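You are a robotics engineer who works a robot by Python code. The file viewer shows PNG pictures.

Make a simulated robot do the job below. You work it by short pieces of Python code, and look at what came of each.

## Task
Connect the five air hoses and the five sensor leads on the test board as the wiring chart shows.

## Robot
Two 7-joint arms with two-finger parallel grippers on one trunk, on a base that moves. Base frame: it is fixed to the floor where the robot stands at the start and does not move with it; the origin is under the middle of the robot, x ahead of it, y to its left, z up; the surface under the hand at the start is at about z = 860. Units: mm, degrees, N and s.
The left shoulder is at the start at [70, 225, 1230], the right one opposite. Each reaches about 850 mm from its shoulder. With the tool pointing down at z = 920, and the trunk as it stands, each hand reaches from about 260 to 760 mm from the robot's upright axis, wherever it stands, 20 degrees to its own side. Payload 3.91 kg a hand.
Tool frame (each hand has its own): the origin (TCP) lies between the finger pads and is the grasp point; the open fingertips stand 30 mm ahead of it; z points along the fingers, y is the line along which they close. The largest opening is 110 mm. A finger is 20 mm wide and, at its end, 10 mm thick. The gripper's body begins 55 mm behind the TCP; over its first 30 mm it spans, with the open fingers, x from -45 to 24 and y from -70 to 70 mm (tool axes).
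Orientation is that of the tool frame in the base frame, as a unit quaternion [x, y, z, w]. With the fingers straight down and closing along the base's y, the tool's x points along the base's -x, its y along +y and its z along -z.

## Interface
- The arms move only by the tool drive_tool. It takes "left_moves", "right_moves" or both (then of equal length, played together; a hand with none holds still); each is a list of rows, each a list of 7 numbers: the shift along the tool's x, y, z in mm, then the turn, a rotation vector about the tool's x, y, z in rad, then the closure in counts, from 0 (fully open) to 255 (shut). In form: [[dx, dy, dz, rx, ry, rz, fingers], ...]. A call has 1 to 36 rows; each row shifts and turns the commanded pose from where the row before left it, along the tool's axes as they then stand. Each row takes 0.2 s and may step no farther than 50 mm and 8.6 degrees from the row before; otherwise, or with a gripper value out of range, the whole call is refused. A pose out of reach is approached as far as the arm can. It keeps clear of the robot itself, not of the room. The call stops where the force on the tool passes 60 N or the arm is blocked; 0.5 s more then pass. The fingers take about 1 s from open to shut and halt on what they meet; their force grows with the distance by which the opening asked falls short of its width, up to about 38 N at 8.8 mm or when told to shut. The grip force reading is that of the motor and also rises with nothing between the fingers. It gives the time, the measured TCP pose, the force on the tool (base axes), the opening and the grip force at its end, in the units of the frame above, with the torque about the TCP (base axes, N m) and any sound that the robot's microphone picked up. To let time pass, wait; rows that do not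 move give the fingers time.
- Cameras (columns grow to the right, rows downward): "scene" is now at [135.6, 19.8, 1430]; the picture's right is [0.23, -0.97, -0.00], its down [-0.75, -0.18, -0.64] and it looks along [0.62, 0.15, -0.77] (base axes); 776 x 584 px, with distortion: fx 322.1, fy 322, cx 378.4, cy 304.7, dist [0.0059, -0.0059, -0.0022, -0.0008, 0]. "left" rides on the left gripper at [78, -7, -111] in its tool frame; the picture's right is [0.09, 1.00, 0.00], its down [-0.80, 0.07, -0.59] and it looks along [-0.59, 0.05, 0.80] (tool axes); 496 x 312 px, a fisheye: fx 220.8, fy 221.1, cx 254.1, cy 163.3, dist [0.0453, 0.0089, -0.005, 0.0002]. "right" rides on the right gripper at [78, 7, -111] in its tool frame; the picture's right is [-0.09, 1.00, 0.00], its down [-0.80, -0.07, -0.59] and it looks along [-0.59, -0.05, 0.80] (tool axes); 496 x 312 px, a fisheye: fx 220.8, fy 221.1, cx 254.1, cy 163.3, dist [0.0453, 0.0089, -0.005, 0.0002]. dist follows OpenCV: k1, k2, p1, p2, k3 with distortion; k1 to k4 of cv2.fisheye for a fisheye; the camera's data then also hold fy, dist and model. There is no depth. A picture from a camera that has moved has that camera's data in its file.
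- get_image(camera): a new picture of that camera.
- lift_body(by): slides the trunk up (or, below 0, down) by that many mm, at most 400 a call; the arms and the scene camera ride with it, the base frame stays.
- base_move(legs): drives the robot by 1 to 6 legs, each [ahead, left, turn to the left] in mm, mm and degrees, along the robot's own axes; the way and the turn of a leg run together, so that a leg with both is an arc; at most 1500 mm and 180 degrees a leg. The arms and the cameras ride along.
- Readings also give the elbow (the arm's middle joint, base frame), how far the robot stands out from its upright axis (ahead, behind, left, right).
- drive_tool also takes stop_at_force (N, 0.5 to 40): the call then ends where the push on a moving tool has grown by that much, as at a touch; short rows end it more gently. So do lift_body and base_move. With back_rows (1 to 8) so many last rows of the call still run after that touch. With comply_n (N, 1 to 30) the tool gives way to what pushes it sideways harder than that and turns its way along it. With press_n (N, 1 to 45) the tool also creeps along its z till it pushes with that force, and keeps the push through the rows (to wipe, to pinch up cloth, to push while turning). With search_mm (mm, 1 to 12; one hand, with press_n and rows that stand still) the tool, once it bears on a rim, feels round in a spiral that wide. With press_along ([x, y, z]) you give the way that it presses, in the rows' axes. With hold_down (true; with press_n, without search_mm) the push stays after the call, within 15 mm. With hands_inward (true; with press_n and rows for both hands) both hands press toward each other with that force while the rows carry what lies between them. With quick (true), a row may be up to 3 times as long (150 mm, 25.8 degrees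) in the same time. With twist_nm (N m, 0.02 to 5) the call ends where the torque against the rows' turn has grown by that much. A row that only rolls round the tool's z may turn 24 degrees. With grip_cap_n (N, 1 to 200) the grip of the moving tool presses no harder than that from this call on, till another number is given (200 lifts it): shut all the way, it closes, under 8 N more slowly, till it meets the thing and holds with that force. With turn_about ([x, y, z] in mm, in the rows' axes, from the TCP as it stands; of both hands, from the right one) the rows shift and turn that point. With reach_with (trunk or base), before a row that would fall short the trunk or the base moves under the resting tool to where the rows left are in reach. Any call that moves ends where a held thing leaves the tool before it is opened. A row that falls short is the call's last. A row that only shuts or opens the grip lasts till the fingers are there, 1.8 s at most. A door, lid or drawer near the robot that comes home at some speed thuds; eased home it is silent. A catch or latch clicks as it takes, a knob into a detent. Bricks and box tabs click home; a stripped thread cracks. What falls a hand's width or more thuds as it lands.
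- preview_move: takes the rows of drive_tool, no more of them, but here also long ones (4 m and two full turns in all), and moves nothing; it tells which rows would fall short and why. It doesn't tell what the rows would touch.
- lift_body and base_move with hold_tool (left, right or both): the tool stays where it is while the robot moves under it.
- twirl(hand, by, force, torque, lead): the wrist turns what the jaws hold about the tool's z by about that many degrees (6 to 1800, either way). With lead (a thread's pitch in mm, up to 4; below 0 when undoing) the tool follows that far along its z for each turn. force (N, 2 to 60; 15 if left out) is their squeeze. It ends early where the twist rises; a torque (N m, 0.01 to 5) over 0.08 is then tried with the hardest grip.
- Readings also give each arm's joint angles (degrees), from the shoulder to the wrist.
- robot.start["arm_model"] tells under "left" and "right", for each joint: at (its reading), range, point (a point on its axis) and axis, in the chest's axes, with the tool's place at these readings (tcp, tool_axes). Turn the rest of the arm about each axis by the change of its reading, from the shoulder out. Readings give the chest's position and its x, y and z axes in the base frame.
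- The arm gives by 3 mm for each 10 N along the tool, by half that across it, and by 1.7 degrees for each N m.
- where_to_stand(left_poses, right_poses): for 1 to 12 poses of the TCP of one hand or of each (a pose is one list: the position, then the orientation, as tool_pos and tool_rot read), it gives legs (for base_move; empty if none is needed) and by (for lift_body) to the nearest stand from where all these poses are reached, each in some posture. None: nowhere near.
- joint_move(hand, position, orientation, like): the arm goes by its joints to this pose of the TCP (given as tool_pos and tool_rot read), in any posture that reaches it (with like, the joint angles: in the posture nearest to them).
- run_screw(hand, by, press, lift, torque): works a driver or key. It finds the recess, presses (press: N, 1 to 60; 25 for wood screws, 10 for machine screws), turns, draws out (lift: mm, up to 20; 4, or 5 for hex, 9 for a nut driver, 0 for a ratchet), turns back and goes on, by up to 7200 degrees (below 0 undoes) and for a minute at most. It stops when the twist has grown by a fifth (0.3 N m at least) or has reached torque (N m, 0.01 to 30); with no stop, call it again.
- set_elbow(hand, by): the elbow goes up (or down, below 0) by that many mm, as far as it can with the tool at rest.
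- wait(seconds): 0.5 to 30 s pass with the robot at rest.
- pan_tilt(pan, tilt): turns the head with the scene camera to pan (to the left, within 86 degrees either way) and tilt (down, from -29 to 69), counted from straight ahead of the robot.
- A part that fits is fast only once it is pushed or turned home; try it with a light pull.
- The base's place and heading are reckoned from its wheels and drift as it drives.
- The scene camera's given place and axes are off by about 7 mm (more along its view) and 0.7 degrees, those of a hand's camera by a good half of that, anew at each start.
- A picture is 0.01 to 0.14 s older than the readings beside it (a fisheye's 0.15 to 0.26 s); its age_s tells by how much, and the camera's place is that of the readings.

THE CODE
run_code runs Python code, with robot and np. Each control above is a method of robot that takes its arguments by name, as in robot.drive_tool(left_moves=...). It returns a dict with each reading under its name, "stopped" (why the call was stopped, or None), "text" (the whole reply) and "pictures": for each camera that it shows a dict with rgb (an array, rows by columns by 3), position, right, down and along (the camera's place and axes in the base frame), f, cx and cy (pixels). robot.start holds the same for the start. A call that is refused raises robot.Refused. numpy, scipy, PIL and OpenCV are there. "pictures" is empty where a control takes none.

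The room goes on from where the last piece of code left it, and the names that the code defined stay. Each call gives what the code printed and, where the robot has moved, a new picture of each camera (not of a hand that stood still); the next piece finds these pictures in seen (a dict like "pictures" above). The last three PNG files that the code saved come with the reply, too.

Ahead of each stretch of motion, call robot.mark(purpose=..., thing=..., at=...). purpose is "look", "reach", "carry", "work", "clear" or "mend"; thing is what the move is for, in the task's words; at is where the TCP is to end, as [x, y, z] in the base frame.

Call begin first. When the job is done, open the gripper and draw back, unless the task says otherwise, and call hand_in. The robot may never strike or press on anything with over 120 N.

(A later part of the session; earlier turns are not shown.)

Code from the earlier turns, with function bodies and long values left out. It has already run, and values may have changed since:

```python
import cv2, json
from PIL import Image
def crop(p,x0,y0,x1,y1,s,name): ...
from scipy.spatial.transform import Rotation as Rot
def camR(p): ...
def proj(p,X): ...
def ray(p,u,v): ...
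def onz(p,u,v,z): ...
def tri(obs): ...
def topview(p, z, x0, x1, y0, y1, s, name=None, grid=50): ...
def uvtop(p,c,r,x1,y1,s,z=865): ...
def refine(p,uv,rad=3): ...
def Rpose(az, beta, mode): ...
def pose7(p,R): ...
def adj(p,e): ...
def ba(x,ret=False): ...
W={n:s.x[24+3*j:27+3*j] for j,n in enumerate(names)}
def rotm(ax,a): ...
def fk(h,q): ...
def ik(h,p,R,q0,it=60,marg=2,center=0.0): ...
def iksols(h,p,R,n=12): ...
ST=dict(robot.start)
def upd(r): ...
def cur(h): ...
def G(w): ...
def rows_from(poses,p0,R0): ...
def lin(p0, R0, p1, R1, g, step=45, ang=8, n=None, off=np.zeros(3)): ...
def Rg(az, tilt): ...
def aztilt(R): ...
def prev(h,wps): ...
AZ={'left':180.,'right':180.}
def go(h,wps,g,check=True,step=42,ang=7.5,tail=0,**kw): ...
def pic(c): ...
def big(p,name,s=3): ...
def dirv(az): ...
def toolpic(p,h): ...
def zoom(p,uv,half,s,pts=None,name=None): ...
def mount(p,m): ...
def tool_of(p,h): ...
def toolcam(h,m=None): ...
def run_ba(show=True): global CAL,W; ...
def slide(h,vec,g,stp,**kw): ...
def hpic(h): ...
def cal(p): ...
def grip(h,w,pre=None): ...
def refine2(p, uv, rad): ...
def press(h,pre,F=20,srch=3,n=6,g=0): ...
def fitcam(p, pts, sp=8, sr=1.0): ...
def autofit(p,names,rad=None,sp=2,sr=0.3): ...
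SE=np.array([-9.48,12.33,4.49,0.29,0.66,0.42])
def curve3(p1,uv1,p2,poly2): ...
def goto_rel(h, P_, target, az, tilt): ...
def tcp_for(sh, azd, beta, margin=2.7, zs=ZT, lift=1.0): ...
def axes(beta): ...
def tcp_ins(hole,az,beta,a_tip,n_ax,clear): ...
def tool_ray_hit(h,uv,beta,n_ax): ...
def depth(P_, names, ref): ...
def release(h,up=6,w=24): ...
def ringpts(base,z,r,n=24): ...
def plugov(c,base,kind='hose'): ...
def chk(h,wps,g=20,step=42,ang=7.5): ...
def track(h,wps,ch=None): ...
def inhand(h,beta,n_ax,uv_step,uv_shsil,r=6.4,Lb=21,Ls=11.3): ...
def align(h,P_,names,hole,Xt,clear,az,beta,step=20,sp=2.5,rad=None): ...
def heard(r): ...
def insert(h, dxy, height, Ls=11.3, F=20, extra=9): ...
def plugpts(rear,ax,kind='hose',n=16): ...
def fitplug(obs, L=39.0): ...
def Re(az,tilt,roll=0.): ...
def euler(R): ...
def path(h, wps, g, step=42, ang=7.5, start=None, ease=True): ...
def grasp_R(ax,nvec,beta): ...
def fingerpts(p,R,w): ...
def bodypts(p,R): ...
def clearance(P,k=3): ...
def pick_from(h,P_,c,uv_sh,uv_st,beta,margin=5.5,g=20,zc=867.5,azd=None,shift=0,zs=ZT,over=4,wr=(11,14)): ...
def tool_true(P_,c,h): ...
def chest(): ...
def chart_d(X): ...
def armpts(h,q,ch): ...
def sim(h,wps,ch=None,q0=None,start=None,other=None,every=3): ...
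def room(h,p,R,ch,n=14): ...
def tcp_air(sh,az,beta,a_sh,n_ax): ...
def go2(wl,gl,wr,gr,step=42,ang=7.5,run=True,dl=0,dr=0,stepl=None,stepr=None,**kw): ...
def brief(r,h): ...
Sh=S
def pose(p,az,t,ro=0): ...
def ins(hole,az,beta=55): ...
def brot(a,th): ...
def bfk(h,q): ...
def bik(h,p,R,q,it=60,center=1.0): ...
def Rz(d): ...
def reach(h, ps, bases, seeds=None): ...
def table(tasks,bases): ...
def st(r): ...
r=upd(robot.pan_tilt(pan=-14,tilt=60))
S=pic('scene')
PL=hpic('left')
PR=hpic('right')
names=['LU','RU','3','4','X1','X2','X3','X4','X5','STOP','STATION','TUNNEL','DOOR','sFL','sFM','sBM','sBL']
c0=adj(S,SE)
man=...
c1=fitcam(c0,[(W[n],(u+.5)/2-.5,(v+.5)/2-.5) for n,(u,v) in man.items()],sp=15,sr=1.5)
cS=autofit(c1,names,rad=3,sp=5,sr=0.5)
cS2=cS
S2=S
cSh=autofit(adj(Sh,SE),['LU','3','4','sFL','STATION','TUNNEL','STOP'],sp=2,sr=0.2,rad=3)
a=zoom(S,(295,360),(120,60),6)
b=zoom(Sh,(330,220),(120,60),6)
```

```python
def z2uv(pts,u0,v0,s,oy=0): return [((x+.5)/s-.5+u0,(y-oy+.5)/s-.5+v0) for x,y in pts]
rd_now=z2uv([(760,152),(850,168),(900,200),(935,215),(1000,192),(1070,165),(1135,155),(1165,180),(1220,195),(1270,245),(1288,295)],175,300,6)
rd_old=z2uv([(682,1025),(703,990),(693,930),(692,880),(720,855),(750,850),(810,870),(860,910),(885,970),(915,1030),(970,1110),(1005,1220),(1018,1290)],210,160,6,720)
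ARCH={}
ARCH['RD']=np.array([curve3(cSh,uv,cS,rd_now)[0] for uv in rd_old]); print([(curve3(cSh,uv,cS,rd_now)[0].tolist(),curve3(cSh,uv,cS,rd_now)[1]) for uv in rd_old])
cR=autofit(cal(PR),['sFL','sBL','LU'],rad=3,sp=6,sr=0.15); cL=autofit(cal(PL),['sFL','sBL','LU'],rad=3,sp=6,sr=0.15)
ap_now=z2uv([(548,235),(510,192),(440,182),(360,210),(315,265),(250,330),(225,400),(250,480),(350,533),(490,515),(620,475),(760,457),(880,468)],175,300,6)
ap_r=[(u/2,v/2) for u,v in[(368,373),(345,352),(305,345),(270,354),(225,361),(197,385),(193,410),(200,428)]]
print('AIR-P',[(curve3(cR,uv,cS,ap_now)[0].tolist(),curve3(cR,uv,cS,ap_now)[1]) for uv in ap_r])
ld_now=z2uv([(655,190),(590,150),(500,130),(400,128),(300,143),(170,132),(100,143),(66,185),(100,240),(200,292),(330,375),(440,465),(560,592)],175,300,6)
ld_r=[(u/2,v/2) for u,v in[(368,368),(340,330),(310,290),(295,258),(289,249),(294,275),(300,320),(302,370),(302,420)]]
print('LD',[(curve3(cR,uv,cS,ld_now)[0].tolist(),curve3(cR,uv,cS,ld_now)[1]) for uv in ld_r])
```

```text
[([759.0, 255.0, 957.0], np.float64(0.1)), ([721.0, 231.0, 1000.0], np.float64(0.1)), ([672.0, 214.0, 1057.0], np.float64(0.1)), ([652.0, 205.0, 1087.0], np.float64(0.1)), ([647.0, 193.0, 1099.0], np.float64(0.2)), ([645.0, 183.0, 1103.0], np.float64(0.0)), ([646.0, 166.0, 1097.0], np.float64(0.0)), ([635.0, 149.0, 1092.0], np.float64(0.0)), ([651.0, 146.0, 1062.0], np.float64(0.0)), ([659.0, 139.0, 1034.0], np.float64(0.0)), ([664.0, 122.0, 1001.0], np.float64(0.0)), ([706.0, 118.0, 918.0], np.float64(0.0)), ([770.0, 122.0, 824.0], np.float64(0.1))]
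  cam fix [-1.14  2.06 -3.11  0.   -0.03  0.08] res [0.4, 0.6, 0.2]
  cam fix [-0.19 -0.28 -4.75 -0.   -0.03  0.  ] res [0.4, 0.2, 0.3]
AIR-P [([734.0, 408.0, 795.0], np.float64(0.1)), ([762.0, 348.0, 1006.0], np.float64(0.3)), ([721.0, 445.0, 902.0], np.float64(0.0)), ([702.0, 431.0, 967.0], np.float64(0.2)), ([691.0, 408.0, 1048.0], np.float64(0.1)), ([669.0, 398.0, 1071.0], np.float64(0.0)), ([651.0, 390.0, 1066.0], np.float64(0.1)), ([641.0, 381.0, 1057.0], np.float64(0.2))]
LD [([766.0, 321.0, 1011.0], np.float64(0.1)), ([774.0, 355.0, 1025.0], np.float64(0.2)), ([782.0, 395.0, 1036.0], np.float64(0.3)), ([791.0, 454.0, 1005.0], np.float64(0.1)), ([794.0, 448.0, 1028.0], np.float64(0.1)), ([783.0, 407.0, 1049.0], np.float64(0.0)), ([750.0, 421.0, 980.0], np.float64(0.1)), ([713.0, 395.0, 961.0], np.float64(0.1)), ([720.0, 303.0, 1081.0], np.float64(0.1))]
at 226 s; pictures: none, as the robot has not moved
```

```python
ARCH['RD']=np.array([[759,255,957],[721,231,1000],[672,214,1057],[647,193,1099],[646,166,1097],[651,146,1062],[659,139,1034],[656,118,985],[648,104,930]],float)
ARCH['AP']=np.array([[761,333,960],[762,348,1006],[735,392,1030],[691,408,1048],[669,398,1071],[641,381,1057],[645,330,1010],[646,256,930]],float)
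ARCH['LD']=np.array([[761,295,960],[766,321,1011],[774,355,1025],[782,395,1036],[790,440,1045],[760,435,1035],[713,405,985],[645,363,930]],float)
def dense(P,d=8):
    return np.vstack([a+(b-a)*np.linspace(0,1,max(2,int(np.linalg.norm(b-a)/d)))[:,None] for a,b in zip(P[:-1],P[1:])])
WALL=1027
def chframe():
    Rc=np.array(ST['chest axes'],float).T; return np.array(ST['chest position'],float)+Rc@np.array([5,0,-3.]),Rc
def armpts(h,q,fr=None):
    ch,Rc=fr or chframe(); x,R,P,A=fk(h,q); P=P@Rc.T+ch; x=Rc@x+ch; R=Rc@R; out=[]
    for a,b,r in[(P[1],P[3],58),(P[3],P[5],48),(P[5],x-110*R[:,2],45)]:
        for t in np.linspace(0,1,9): out.append(np.r_[a+t*(b-a),r])
    for p in np.vstack([bodypts(x,R),fingerpts(x,R,20)[::2]]): out.append(np.r_[p,2])
    return np.array(out)
def sim(h,wps,fr=None,q0=None,start=None,other=None,every=3):
    fr=fr or chframe(); ch,Rc=fr; q=np.array(ST[h+'_joint angles'] if q0 is None else q0,float); ps=path(h,wps,20,start=start); Q=[]
    AR=np.vstack([dense(a) for a in ARCH.values()])
    for i,(p,R,g) in enumerate(ps):
        q,e=ik(h,Rc.T@(p-ch),Rc.T@R,q,30,center=0.3); Ap=armpts(h,q,fr); Q.append(q)
        dc=(chart_d(Ap[:,:3])-Ap[:,3]).min(); dw=(WALL-Ap[:,0]-Ap[:,3]).min(); da=(np.linalg.norm(Ap[:,None,:3]-AR[None],axis=2)-Ap[:,None,3]).min()
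        ot=None if other is None else (other[min(i,len(other)-1)] if isinstance(other,list) else other)
        do=np.nan if ot is None else (np.linalg.norm(Ap[:,None,:3]-ot[None,:,:3],axis=2)-Ap[:,None,3]-ot[None,:,3]).min()
        if i%every==every-1 or e>1 or i==len(ps)-1 or dc<25 or dw<15: print(i,np.round(p),np.round(q),'err',round(e,1),'elb',np.round(Rc@fk(h,q)[2][3]+ch),'chart',round(dc),'wall',round(dw),'hoses',round(da),'other',np.round(do))
    return Q
print(ST['chest axes'])
wr=[((790,50,1160),70,56,0,32),((790,-25,1030),90,60,0,32)]
wl=[((900,300,1160),72,-15,0,22),((920,185,1000),82,-35,0,22),((921,172,935),82,-35,0,22)]
Qr=sim('right',wr); Ql=sim('left',wl,other=[armpts('right',q) for q in Qr])
go2(wl,22,wr,32,run=False)
```

```text
[[0.9871, -0.1601, -0.0044], [0.1601, 0.9871, -0.0005], [0.0045, -0.0002, 1.0]]
2 [ 800.  108. 1198.] [ 106.   57. -113.  117.  -24.    9.  -92.] err 0.0 elb [ 478. -264. 1410.] chart 162 wall 188 hoses 142 other nan
5 [ 790.   16. 1121.] [  92.   61. -111.   98.  -28.   40. -125.] err 0.0 elb [ 463. -274. 1369.] chart 104 wall 181 hoses 171 other nan
8 [ 790.  -25. 1030.] [  84.   50. -118.   76.  -26.   59. -143.] err 0.0 elb [ 512. -245. 1338.] chart 80 wall 173 hoses 170 other nan
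2 [ 893.  375. 1253.] [ 132.   27. -132.   83.  -77.   38.   24.] err 0.0 elb [ 646.  537. 1542.] chart 636 wall 67 hoses 207 other 230.0
5 [ 900.  300. 1160.] [ 113.   30. -120.   78.  -66.   34.   42.] err 0.0 elb [ 687.  542. 1463.] chart 588 wall 50 hoses 162 other 254.0
8 [ 914.  221. 1066.] [  92.   28. -108.   68.  -53.   30.   48.] err 0.0 elb [ 708.  525. 1370.] chart 534 wall 37 hoses 135 other 216.0
11 [921. 174. 953.] [  76.   16. -105.   48.  -44.   30.   42.] err 0.0 elb [ 707.  463. 1290.] chart 497 wall 31 hoses 111 other 178.0
12 [921. 172. 935.] [  73.   13. -105.   43.  -44.   30.   40.] err 0.0 elb [ 704.  450. 1278.] chart 494 wall 31 hoses 103 other 177.0
13 every row is in reach
at 226 s; pictures: scene
```

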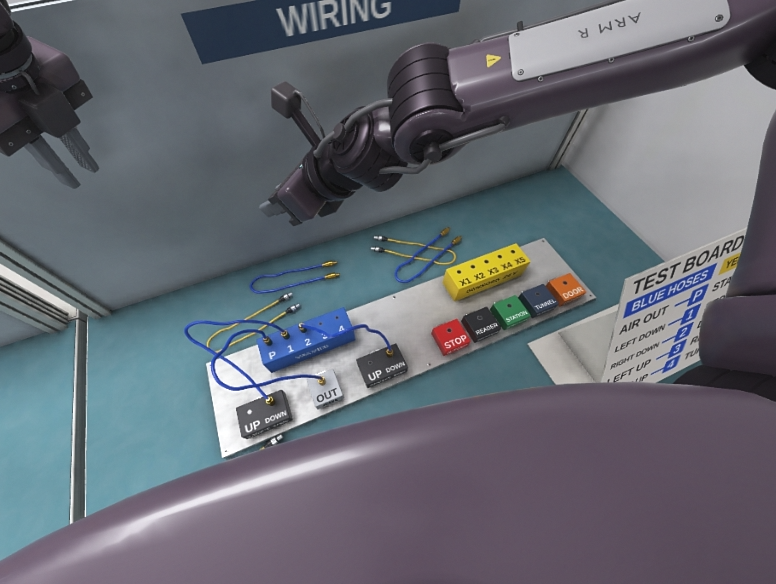

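```python
robot.mark(purpose='reach',thing='air hose behind the valves',at=[921,172,935])
r=go2(wl,22,wr,32)
def armroom(h):
    Ap=armpts(h,np.array(ST[h+'_joint angles'])); print(h,'chart',round((chart_d(Ap[:,:3])-Ap[:,3]).min()),'wall',round((WALL-Ap[:,0]-Ap[:,3]).min()))
armroom('left'); armroom('right')
PL=hpic('left'); PR=hpic('right'); big(PL,'l.png',3); big(PR,'r.png',2)
```

```text
13 every row is in reach
t=229.3 left p=[920.5 172.1 935.9] az=82.0 tilt=-34.8 roll=0.0 F=[-0.6, -0.1, 0.1] w=21.4 gf=0.0 q=[76.0, 13.1, -112.6, 45.0, -36.9, 33.7, 46.8] elbow=[701.4, 451.0, 1296.0] stop=None
t=229.3 right p=[ 788.   -23.8 1027.8] az=89.7 tilt=60.1 roll=0.2 F=[1.1, -0.4, -0.4] w=32.4 gf=0.1 q=[88.5, 48.9, -127.1, 76.9, -13.3, 59.3, -134.1] elbow=[513.5, -246.2, 1356.0] stop=None
left chart 495 wall 28
right chart 86 wall 173
at 229 s; pictures: scene, right, left, l.png, r.png
```

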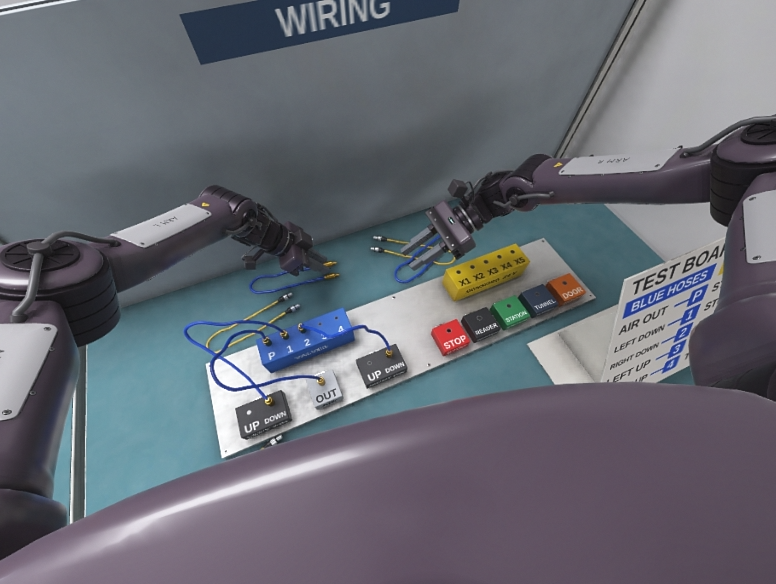

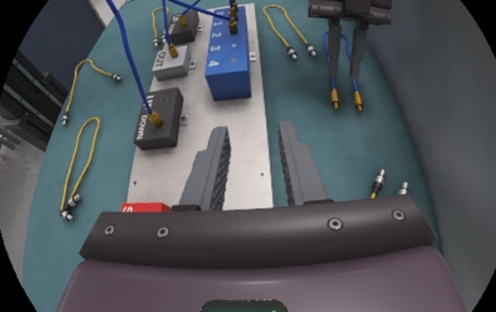

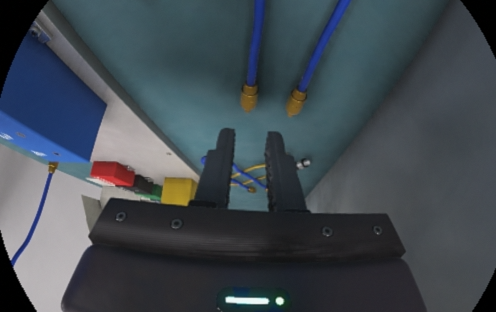

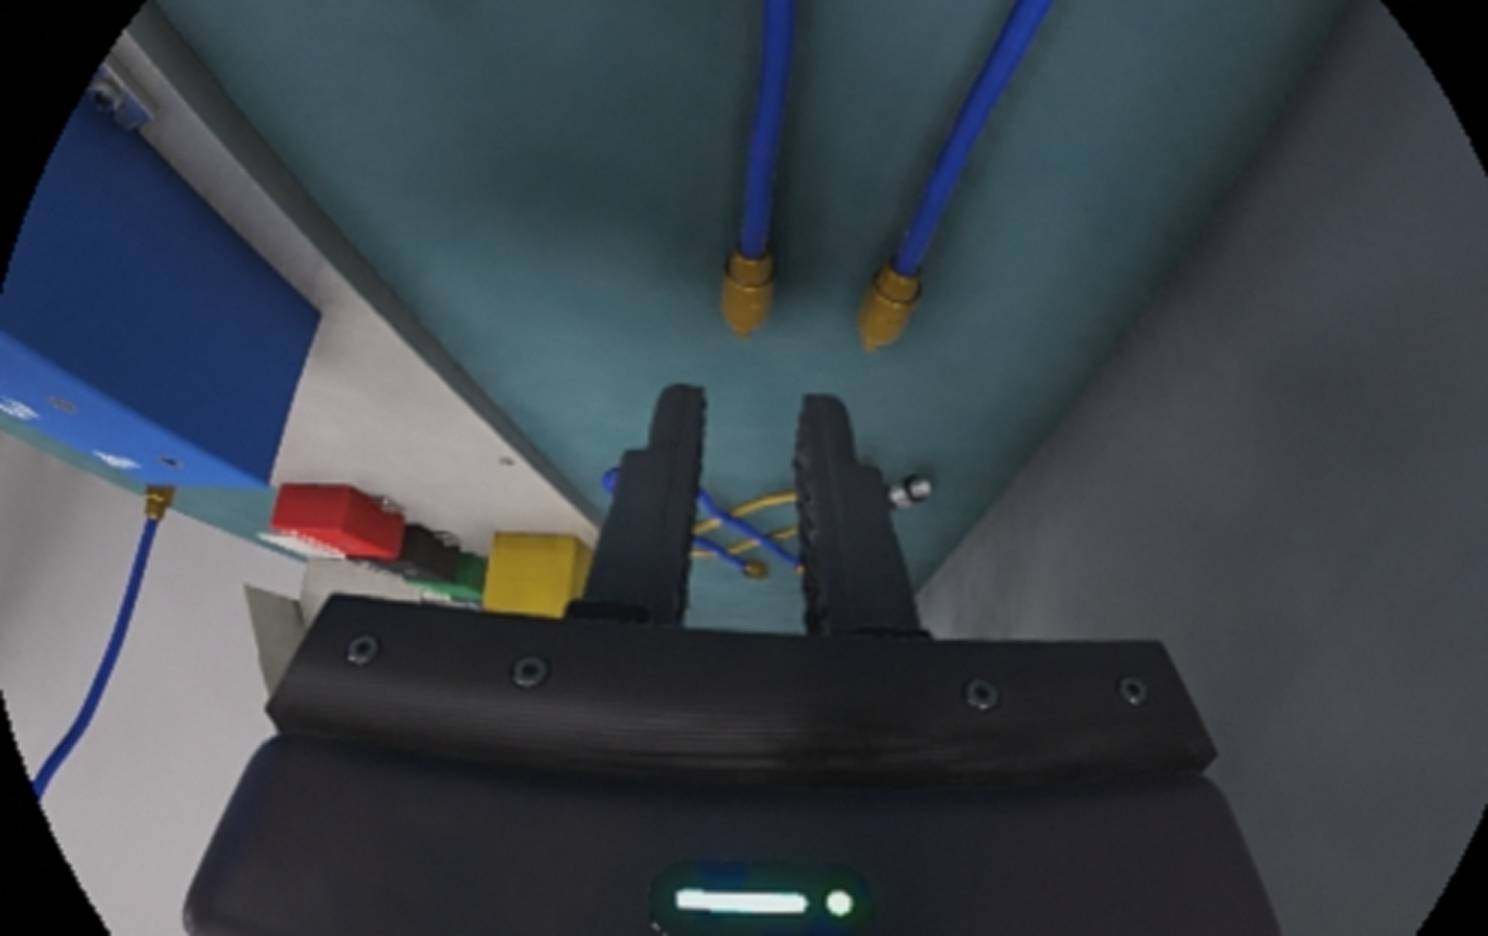

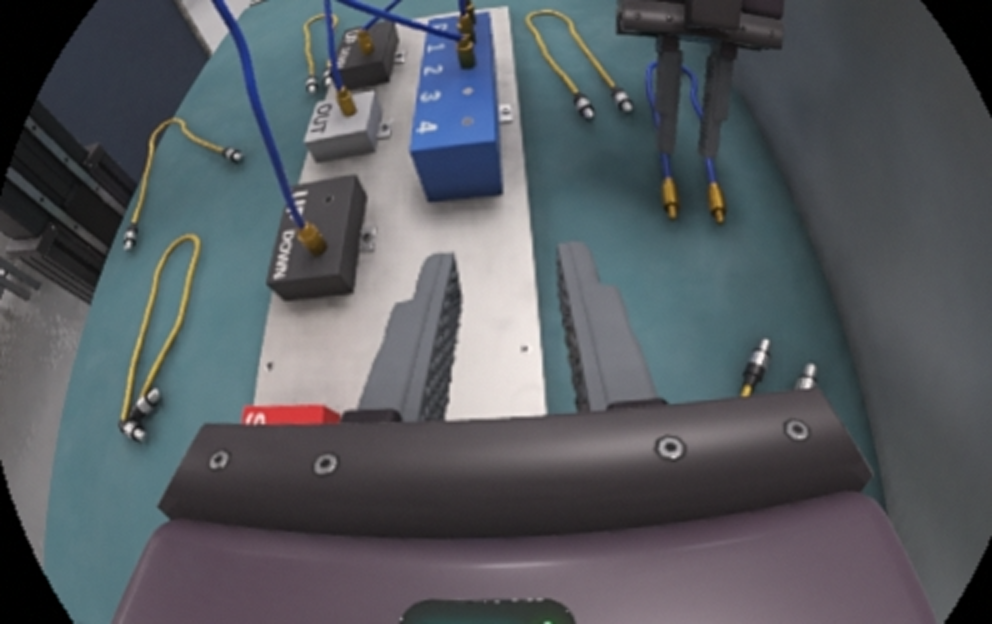

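```python
cL=autofit(cal(PL),['3','4','sBM'],sp=3,sr=0.2,rad=4); cR=autofit(cal(PR),['3','4','sBM','sFM','RU'],sp=3,sr=0.2)
print(tool_true(PL,cL,'left')[0],cur('left')[0])
a=zoom(PL,(249,98),24,16); b=zoom(PR,(335,100),16,24); Image.fromarray(np.hstack([a,b])).save('z.png')
```

```text
cam fix [-1.3  -1.46 -3.18 -0.61 -0.02 -0.1 ] res [0.2, 1.1, 1.9]
  cam fix [ 2.66 -0.31  1.56 -0.01 -0.02  0.11] res [0.1, 0.2, 0.5, 0.1, 0.4]
[918.96506521 171.19784519 934.92072412] [920.5 172.1 935.9]
at 229 s; pictures: z.png
```

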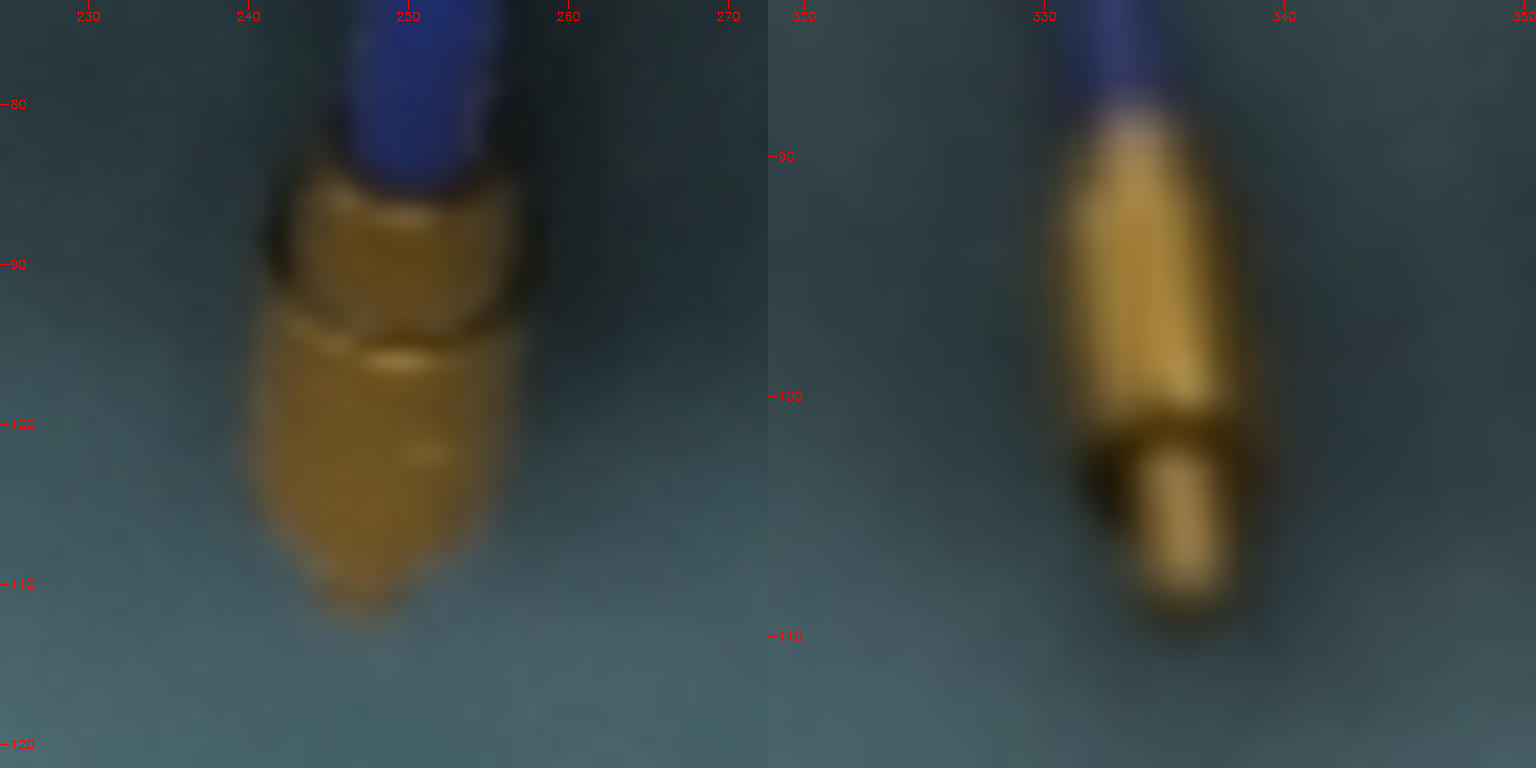

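```python
shR=onz(cR,335.0,103.4,867.5); print('right says',shR,'left',onz(cL,247.9,104,867.5),'left raw',onz(cal(PL),247.9,104,867.5),tool_of(PL,'left')[0])
c_=cal(PL); pts=[(W[n],*refine2(PL,proj(cL,W[n]),4)) for n in('3','4','sBM')]+[(shR,247.9,104)]
cL=fitcam(c_,pts,sp=3,sr=0.1); print(tool_true(PL,cL,'left')[0],onz(cL,247.9,104,867.5),onz(cL,249.5,88.8,867.5))
robot.mark(purpose='reach',thing='air hose behind the valves',at=[921,170,892])
r=pick_from('left',PL,cL,(247.9,104),(249.5,88.8),55,margin=6,g=21,azd=-98,over=6)
PL=hpic('left'); zoom(PL,(250,145),24,16,None,'z.png');
```

```text
right says [915.15256005 140.83086215 867.5       ] left [911.30513802 136.04895965 867.5       ] left raw [912.55820291 136.50906919 867.5       ] [920.46340687 173.08555585 936.74907268]
  cam fix [ 2.05 -0.2  -1.77 -0.01  0.06  0.01] res [0.1, 0.1, 3.4, 1.3]
[922.48846177 172.87532804 935.01609505] [914.84936475 138.80208801 867.5       ] [918.02532115 160.33058574 867.5       ]
shoulder [914.8 138.8 867.5] dir -98.4 len 21.8
aim [917.1 168.3 892.6]
t=230.5 left p=[918.4 169.6 904. ] az=82.0 tilt=-34.8 roll=0.0 F=[0.1, -0.2, -0.1] w=21.4 gf=0.1 q=[72.1, 9.2, -114.0, 37.9, -34.7, 35.5, 45.7] elbow=[693.7, 432.4, 1271.9] stop=None
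t=233.0 left p=[919.6 168.5 889.9] az=81.9 tilt=-34.6 roll=0.0 F=[-0.2, 1.2, 0.4] w=21.4 gf=0.0 q=[70.1, 6.4, -115.4, 32.5, -33.5, 37.8, 45.3] elbow=[688.0, 416.0, 1262.4] stop=stopped in row 10 (left hand): the force on the tool changed by as much as was asked; the commanded pose now lies on the row's line, as far along as the tool got
   > stopped in row 10 (left hand): the force on the tool changed by as much as was asked; the commanded pose now lies on the row's line, as far along as the tool got
touch at -2.7 from the aim
t=234.7 left p=[919.6 169.7 893.3] az=81.8 tilt=-35.2 roll=-0.0 F=[0.0, -0.6, 0.8] w=12.4 gf=38.0 q=[70.3, 7.5, -114.7, 34.1, -33.4, 37.0, 45.0] elbow=[688.2, 425.1, 1262.1] stop=None
at 235 s; pictures: scene, left, z.png
```

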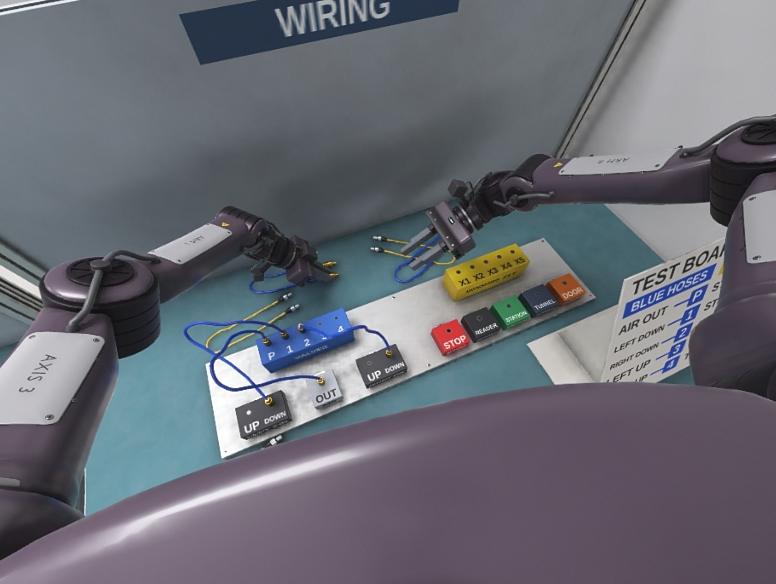

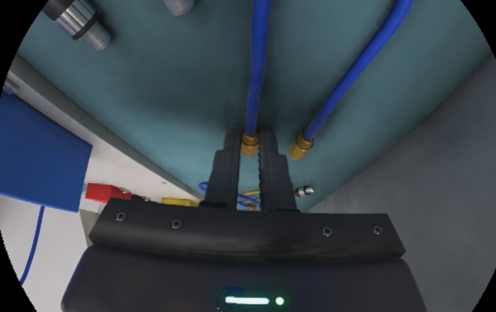

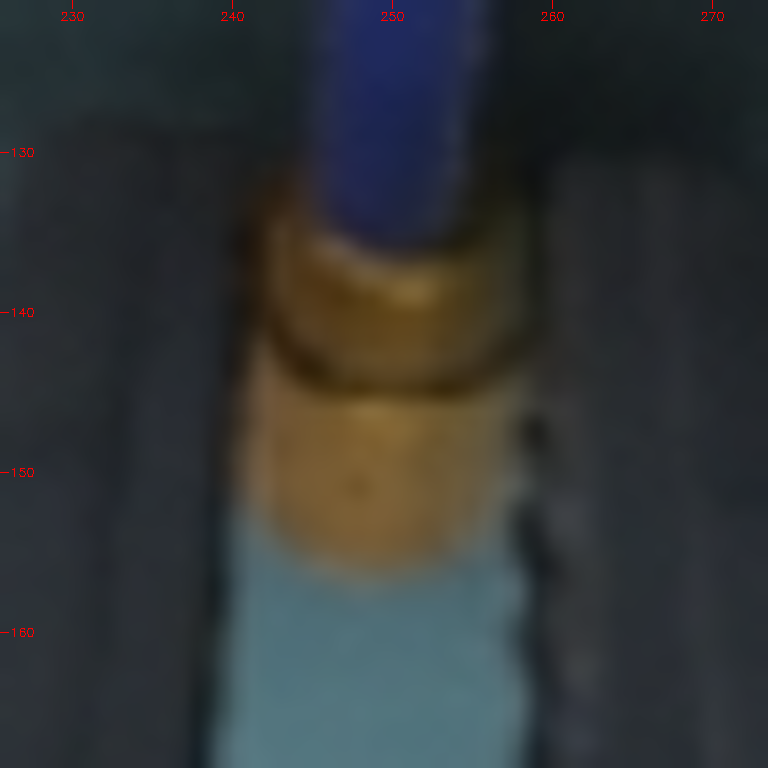

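```python
PLg=PL; PRg=hpic('right')
wl=[((922,188,1000),82,-35),((915,215,1200),75,-20),((875,185,1335),40,12),((772,100,1375),-20,45)]
Ql=sim('left',wl,other=armpts('right',np.array(ST['right_joint angles'])))
robot.mark(purpose='carry',thing='air hose to port 3',at=[772,100,1375])
r=go('left',wl,0,step=36)
if r is not None:
    r=upd(robot.wait(seconds=2.5))
    S=pic('scene'); PL=hpic('left'); PR=hpic('right'); big(S,'s.png',2); big(PL,'l.png',2); big(PR,'r.png',2)
```

```text
2 [922. 188. 998.] [  80.   21. -103.   56.  -48.   28.   43.] err 0.0 elb [ 710.  492. 1314.] chart 511 wall 30 hoses 124 other 193.0
5 [ 919.  207. 1122.] [  95.   25. -102.   66.  -63.   29.   46.] err 0.0 elb [ 710.  510. 1390.] chart 530 wall 31 hoses 184 other 221.0
8 [ 910.  213. 1241.] [ 118.   12. -120.   62.  -73.   46.   41.] err 0.0 elb [ 687.  448. 1501.] chart 536 wall 40 hoses 259 other 286.0
11 [ 891.  198. 1307.] [ 133.   -4. -136.   61.  -73.   59.   28.] err 0.0 elb [ 637.  374. 1561.] chart 533 wall 70 hoses 290 other 291.0
14 [ 869.  180. 1341.] [ 142.   -8. -134.   68.  -73.   51.   17.] err 0.0 elb [ 600.  358. 1591.] chart 497 wall 99 hoses 299 other 278.0
17 [ 839.  156. 1360.] [ 148.   -4. -124.   82.  -72.   35.   13.] err 0.0 elb [ 578.  380. 1614.] chart 449 wall 148 hoses 301 other 267.0
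20 [ 804.  127. 1372.] [ 149.    3. -113.   97.  -69.   19.    8.] err 0.0 elb [ 575.  415. 1623.] chart 408 wall 195 hoses 298 other 256.0
23 [ 772.  100. 1375.] [ 146.    9. -105.  107.  -67.    6.    1.] err 0.0 elb [ 590.  446. 1615.] chart 380 wall 224 hoses 292 other 238.0
t=241.0 left p=[ 771.5   98.1 1373.1] az=-19.7 tilt=45.0 roll=0.1 F=[-0.4, 0.2, -0.1] w=12.3 gf=37.4 q=[154.5, 6.0, -112.8, 108.9, -56.9, 10.5, 5.7] elbow=[545.9, 439.5, 1637.7] stop=None
at 244 s; pictures: scene, left, s.png, l.png, r.png
```

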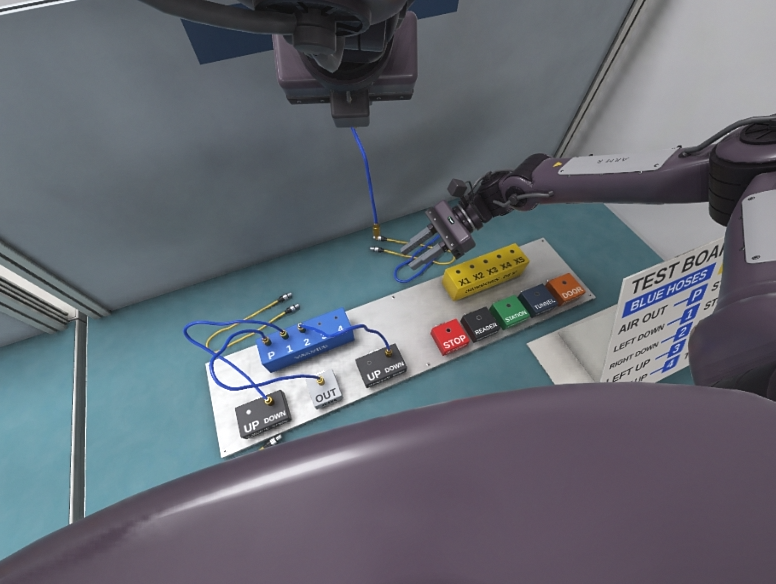

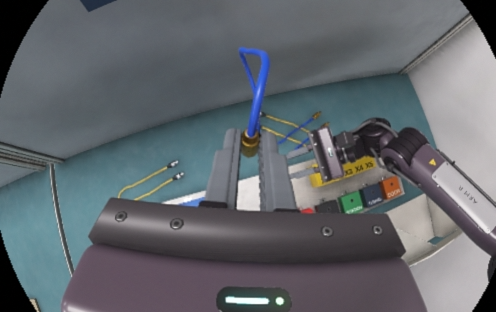

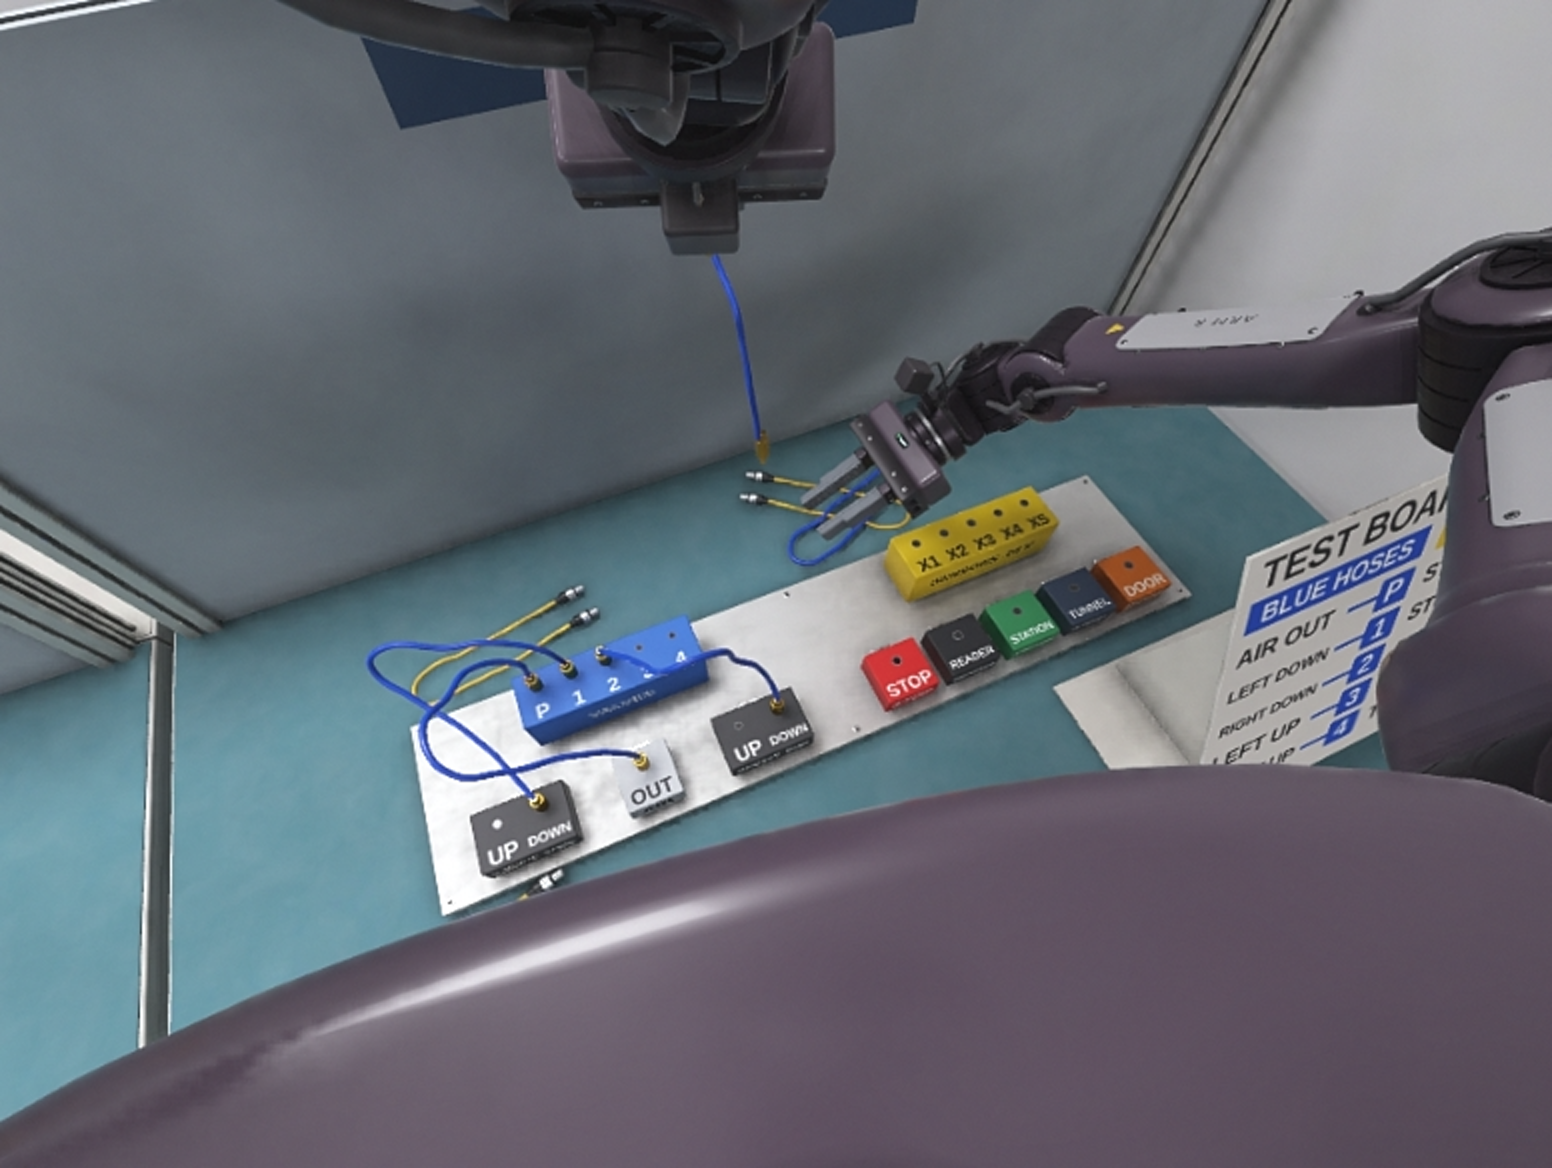

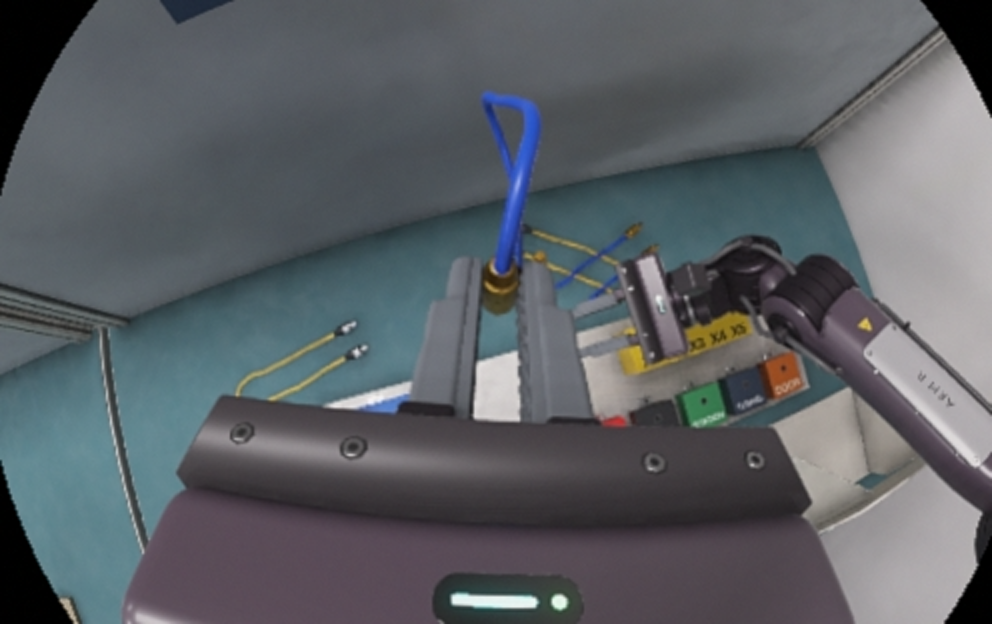

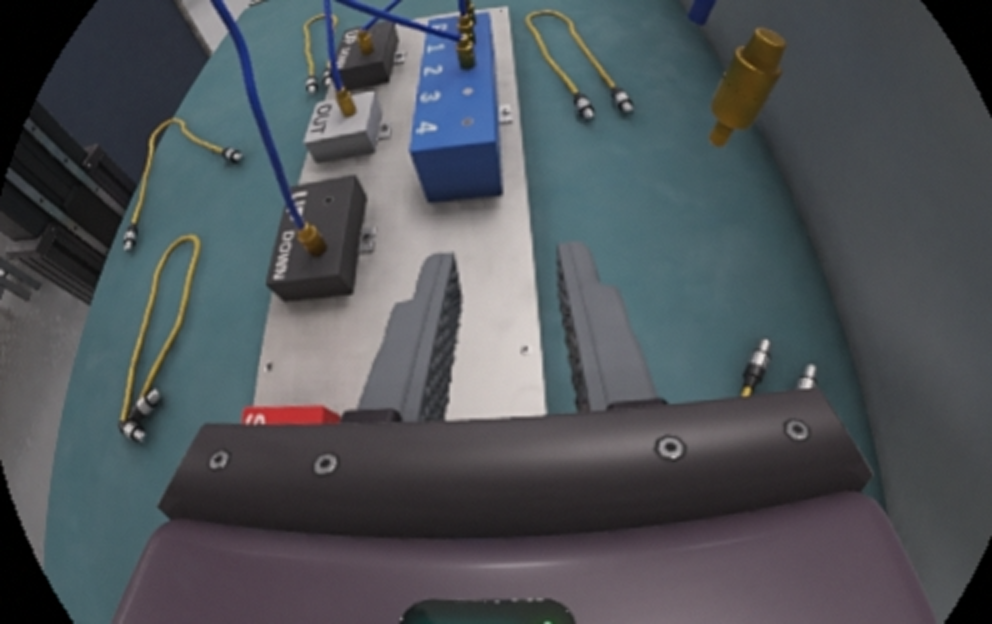

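```python
def settle(h,uv=None,maxn=6):
    # waits till two pictures, 0.5 s apart, agree
    P0=hpic(h)
    for k in range(maxn):
        upd(robot.wait(seconds=0.7)); P1=hpic(h)
        d=np.abs(cv2.GaussianBlur(P1['rgb'].astype(np.float32),(0,0),1.2)-cv2.GaussianBlur(P0['rgb'].astype(np.float32),(0,0),1.2)).max(2); n=int((d>14).sum()); print('moving px',n)
        P0=P1
        if n<6: break
    return P1
PR=settle('right'); S=pic('scene'); PL=hpic('left')
a=zoom(PR,(350,45),48,8); b=zoom(S,(378,228),16,24); Image.fromarray(np.hstack([a,b])).save('z.png')
```

```text
moving px 3299
moving px 3012
moving px 3197
moving px 1525
moving px 7623
moving px 0
at 252 s; pictures: scene, z.png
```

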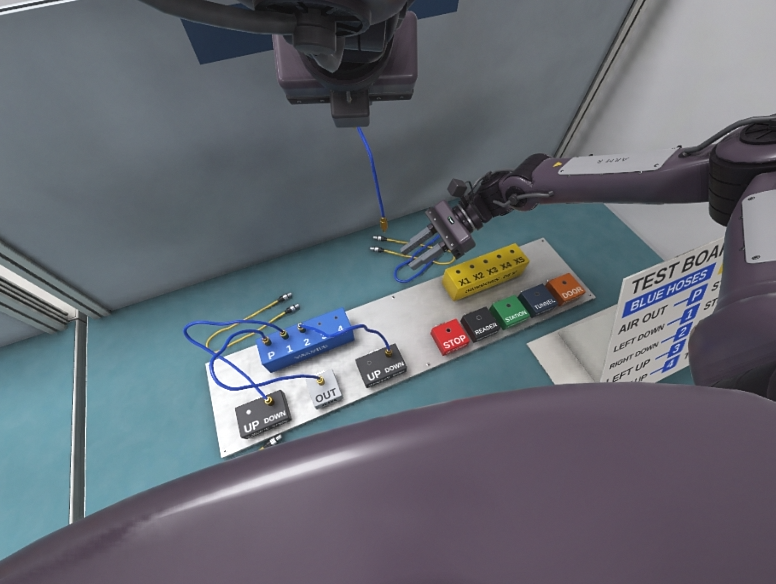

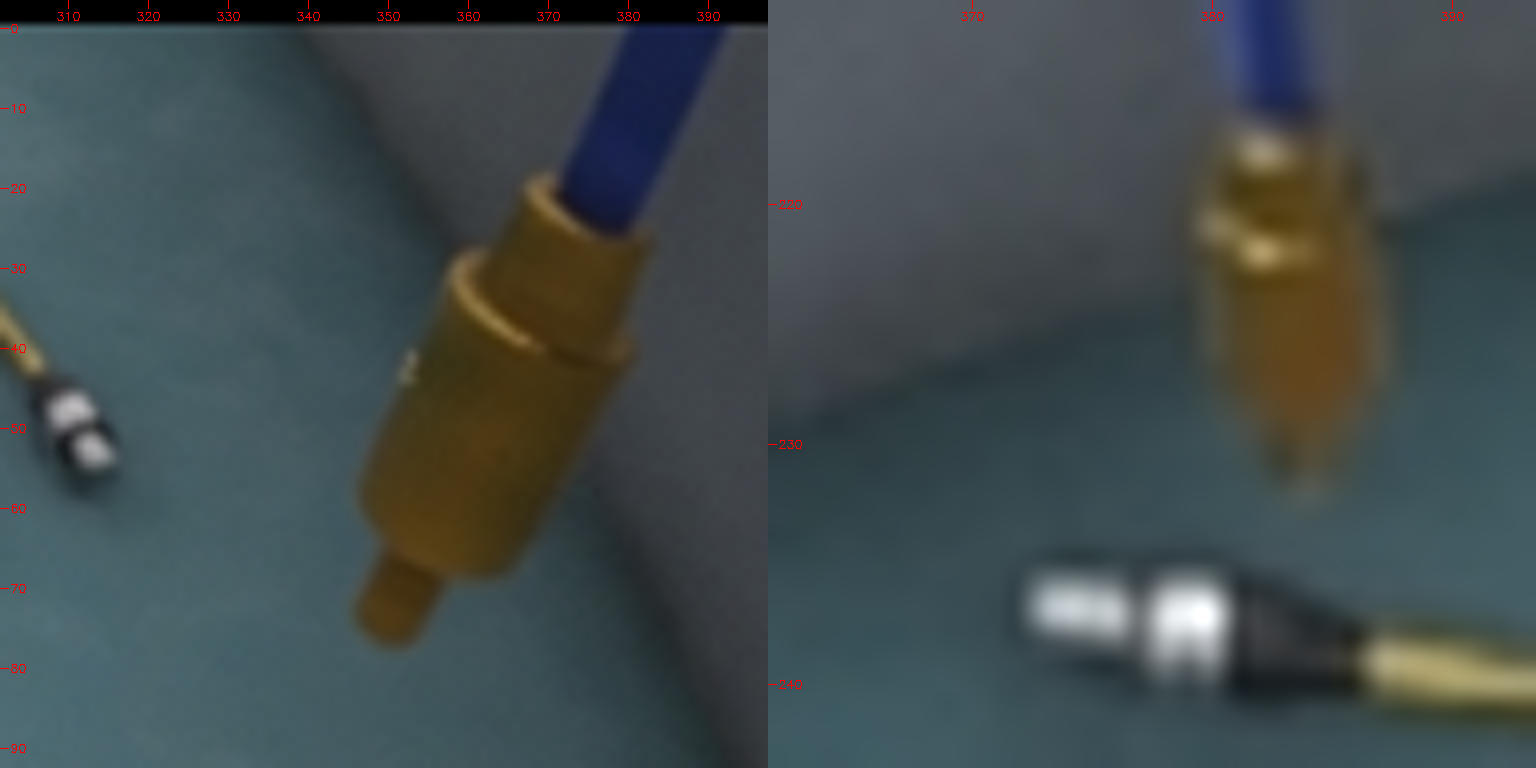

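```python
cR=autofit(cal(PR),['3','4','sBM','sFM','RU'],sp=3,sr=0.2)
def scenefit(S,prev,prevS,names,sp=3,sr=0.3):
    # carries the last correction over as a prior
    e=np.r_[prev['position']-prevS['position'],np.degrees(Rot.from_matrix(camR(prev).T@camR(prevS)).as_rotvec())]
    c=adj(S,e); c=autofit(c,names,rad=4,sp=sp*2,sr=sr*2); return autofit(c,names,rad=3,sp=sp,sr=sr)
NS=['LU','RU','3','4','X1','X2','X3','X4','X5','STOP','STATION','TUNNEL','DOOR','sFL','sFM','sBM']
cS=scenefit(S,cS2,S2,NS)
obs=[(cR,0,374.7,22.8),(cR,7.3,369.0,35.3),(cR,28.3,356.0,62.3),(cR,39.6,350.0,73.8),(cS,0,382.4,216.7),(cS,7.3,382.9,219.8),(cS,28.3,383.6,227.0),(cS,39.6,383.8,231.0)]
rear,ax=fitplug(obs); print(ax)
a=zoom(PR,(360,48),48,8,proj(cR,plugpts(rear,ax))); b=zoom(S,(383,225),16,24,proj(cS,plugpts(rear,ax))); Image.fromarray(np.hstack([a,b])).save('z.png')
```

```text
cam fix [ 2.5   0.61  1.33 -0.   -0.03  0.06] res [0.0, 0.2, 0.6, 0.2, 0.1]
  cam fix [ 0.49 -0.24  0.55  0.02  0.06  0.03] res [0.1, 0.2, 0.1, 0.1, 0.1, 0.0, 0.1, 0.1, 0.1, 0.1, 0.0, 0.1, 0.1, 0.1, 0.5, 1.8]
  cam fix [-0.25 -0.06  0.01  0.01 -0.02 -0.  ] res [0.1, 0.2, 0.1, 0.1, 0.2, 0.1, 0.1, 0.1, 0.1, 0.1, 0.1, 0.1, 0.1, 0.1, 0.5, 0.1]
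free length 38.2 rear [ 860.2   26.8 1083.7] az 175.9 pitch -84.1 res [-0.4  0.8  0.3 -0.9  0.1 -0.5 -0.2  0.8  0.4 -0.4 -0.  -0.7 -0.4  0.1
 -0.4  0.2  0. ]
[-0.10186571  0.00725152 -0.99477173]
at 252 s; pictures: z.png
```

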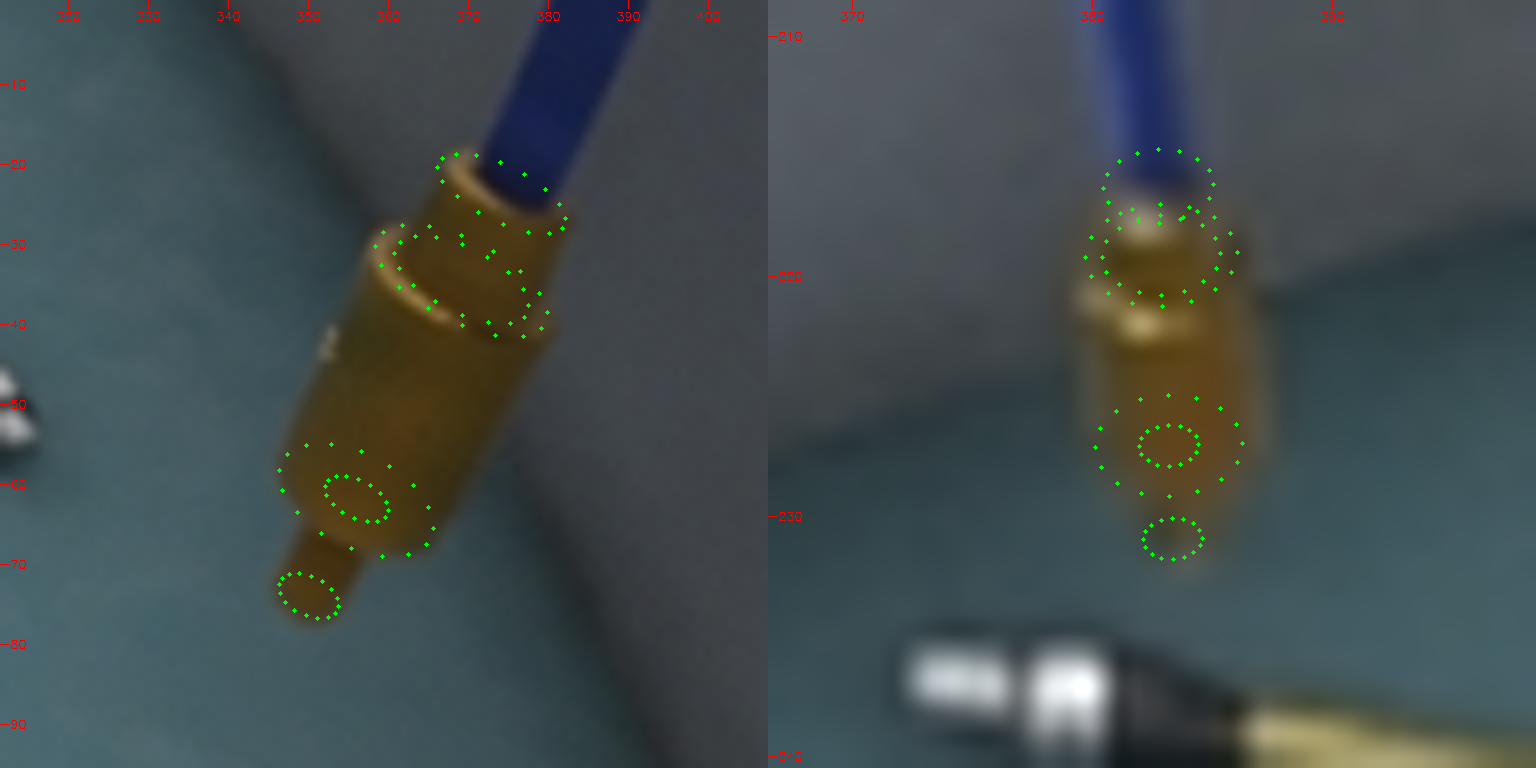

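```python
def air_pose(rear,ax,az,beta,a_sh,n_ax,Lsh=28.3):
    R=grasp_R(ax,-dirv(az),beta); a,n=axes(beta); p=rear+Lsh*ax-R@(a_sh*a+n_ax*n); e=list(euler(R)); e[0]+=360*np.round((az-e[0])/360); return p,e
tg,e=air_pose(rear,ax,85,60,29.3,-20.5); off=cur('right')[0]-tool_true(PR,cR,'right')[0]; print(tg,e,off)
wr=[(tg+off-40*dirv(85)+[-20,0,-8],e[0],e[1],e[2]),(tg+off-20*dirv(85),e[0],e[1],e[2])]
sim('right',wr,other=armpts('left',np.array(ST['left_joint angles'])))
robot.mark(purpose='reach',thing='air hose, free plug',at=[float(v) for v in np.round(tg)])
PRb,cRb=PR,cR
r=go('right',wr,32,step=30); armroom('right')
PR=hpic('right'); cR=autofit(cal(PR),['3','4','sBM','sFM','RU'],sp=3,sr=0.2)
zoom(PR,proj(cR,rear+18*ax),32,12,proj(cR,plugpts(rear,ax)),'z.png');
```

```text
[ 858.47564806    6.35984188 1084.69816779] [np.float64(75.00781313918411), np.float64(59.39243193394266), np.float64(11.5690291763625)] [-2.51016861 -0.23093844 -3.27305205]
2 [ 845.  -25. 1079.] [  89.   44. -118.   68.  -25.   63. -128.] err 0.0 elb [ 537. -229. 1355.] chart 117 wall 117 hoses 223 other 201.0
3 [ 854.  -14. 1081.] [  89.   42. -116.   67.  -26.   63. -128.] err 0.0 elb [ 545. -222. 1353.] chart 121 wall 108 hoses 225 other 194.0
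t=253.2 right p=[ 853.9  -14.8 1082.9] az=75.2 tilt=59.5 roll=11.3 F=[0.3, -0.7, 0.1] w=32.4 gf=0.2 q=[90.5, 41.9, -121.1, 67.2, -17.9, 63.5, -122.5] elbow=[540.7, -219.4, 1364.0] stop=None
right chart 126 wall 106
  cam fix [ 2.82 -0.49  2.02 -0.05  0.01  0.1 ] res [0.0, 0.1, 0.8, 2.6, 0.2]
at 253 s; pictures: scene, right, z.png
```

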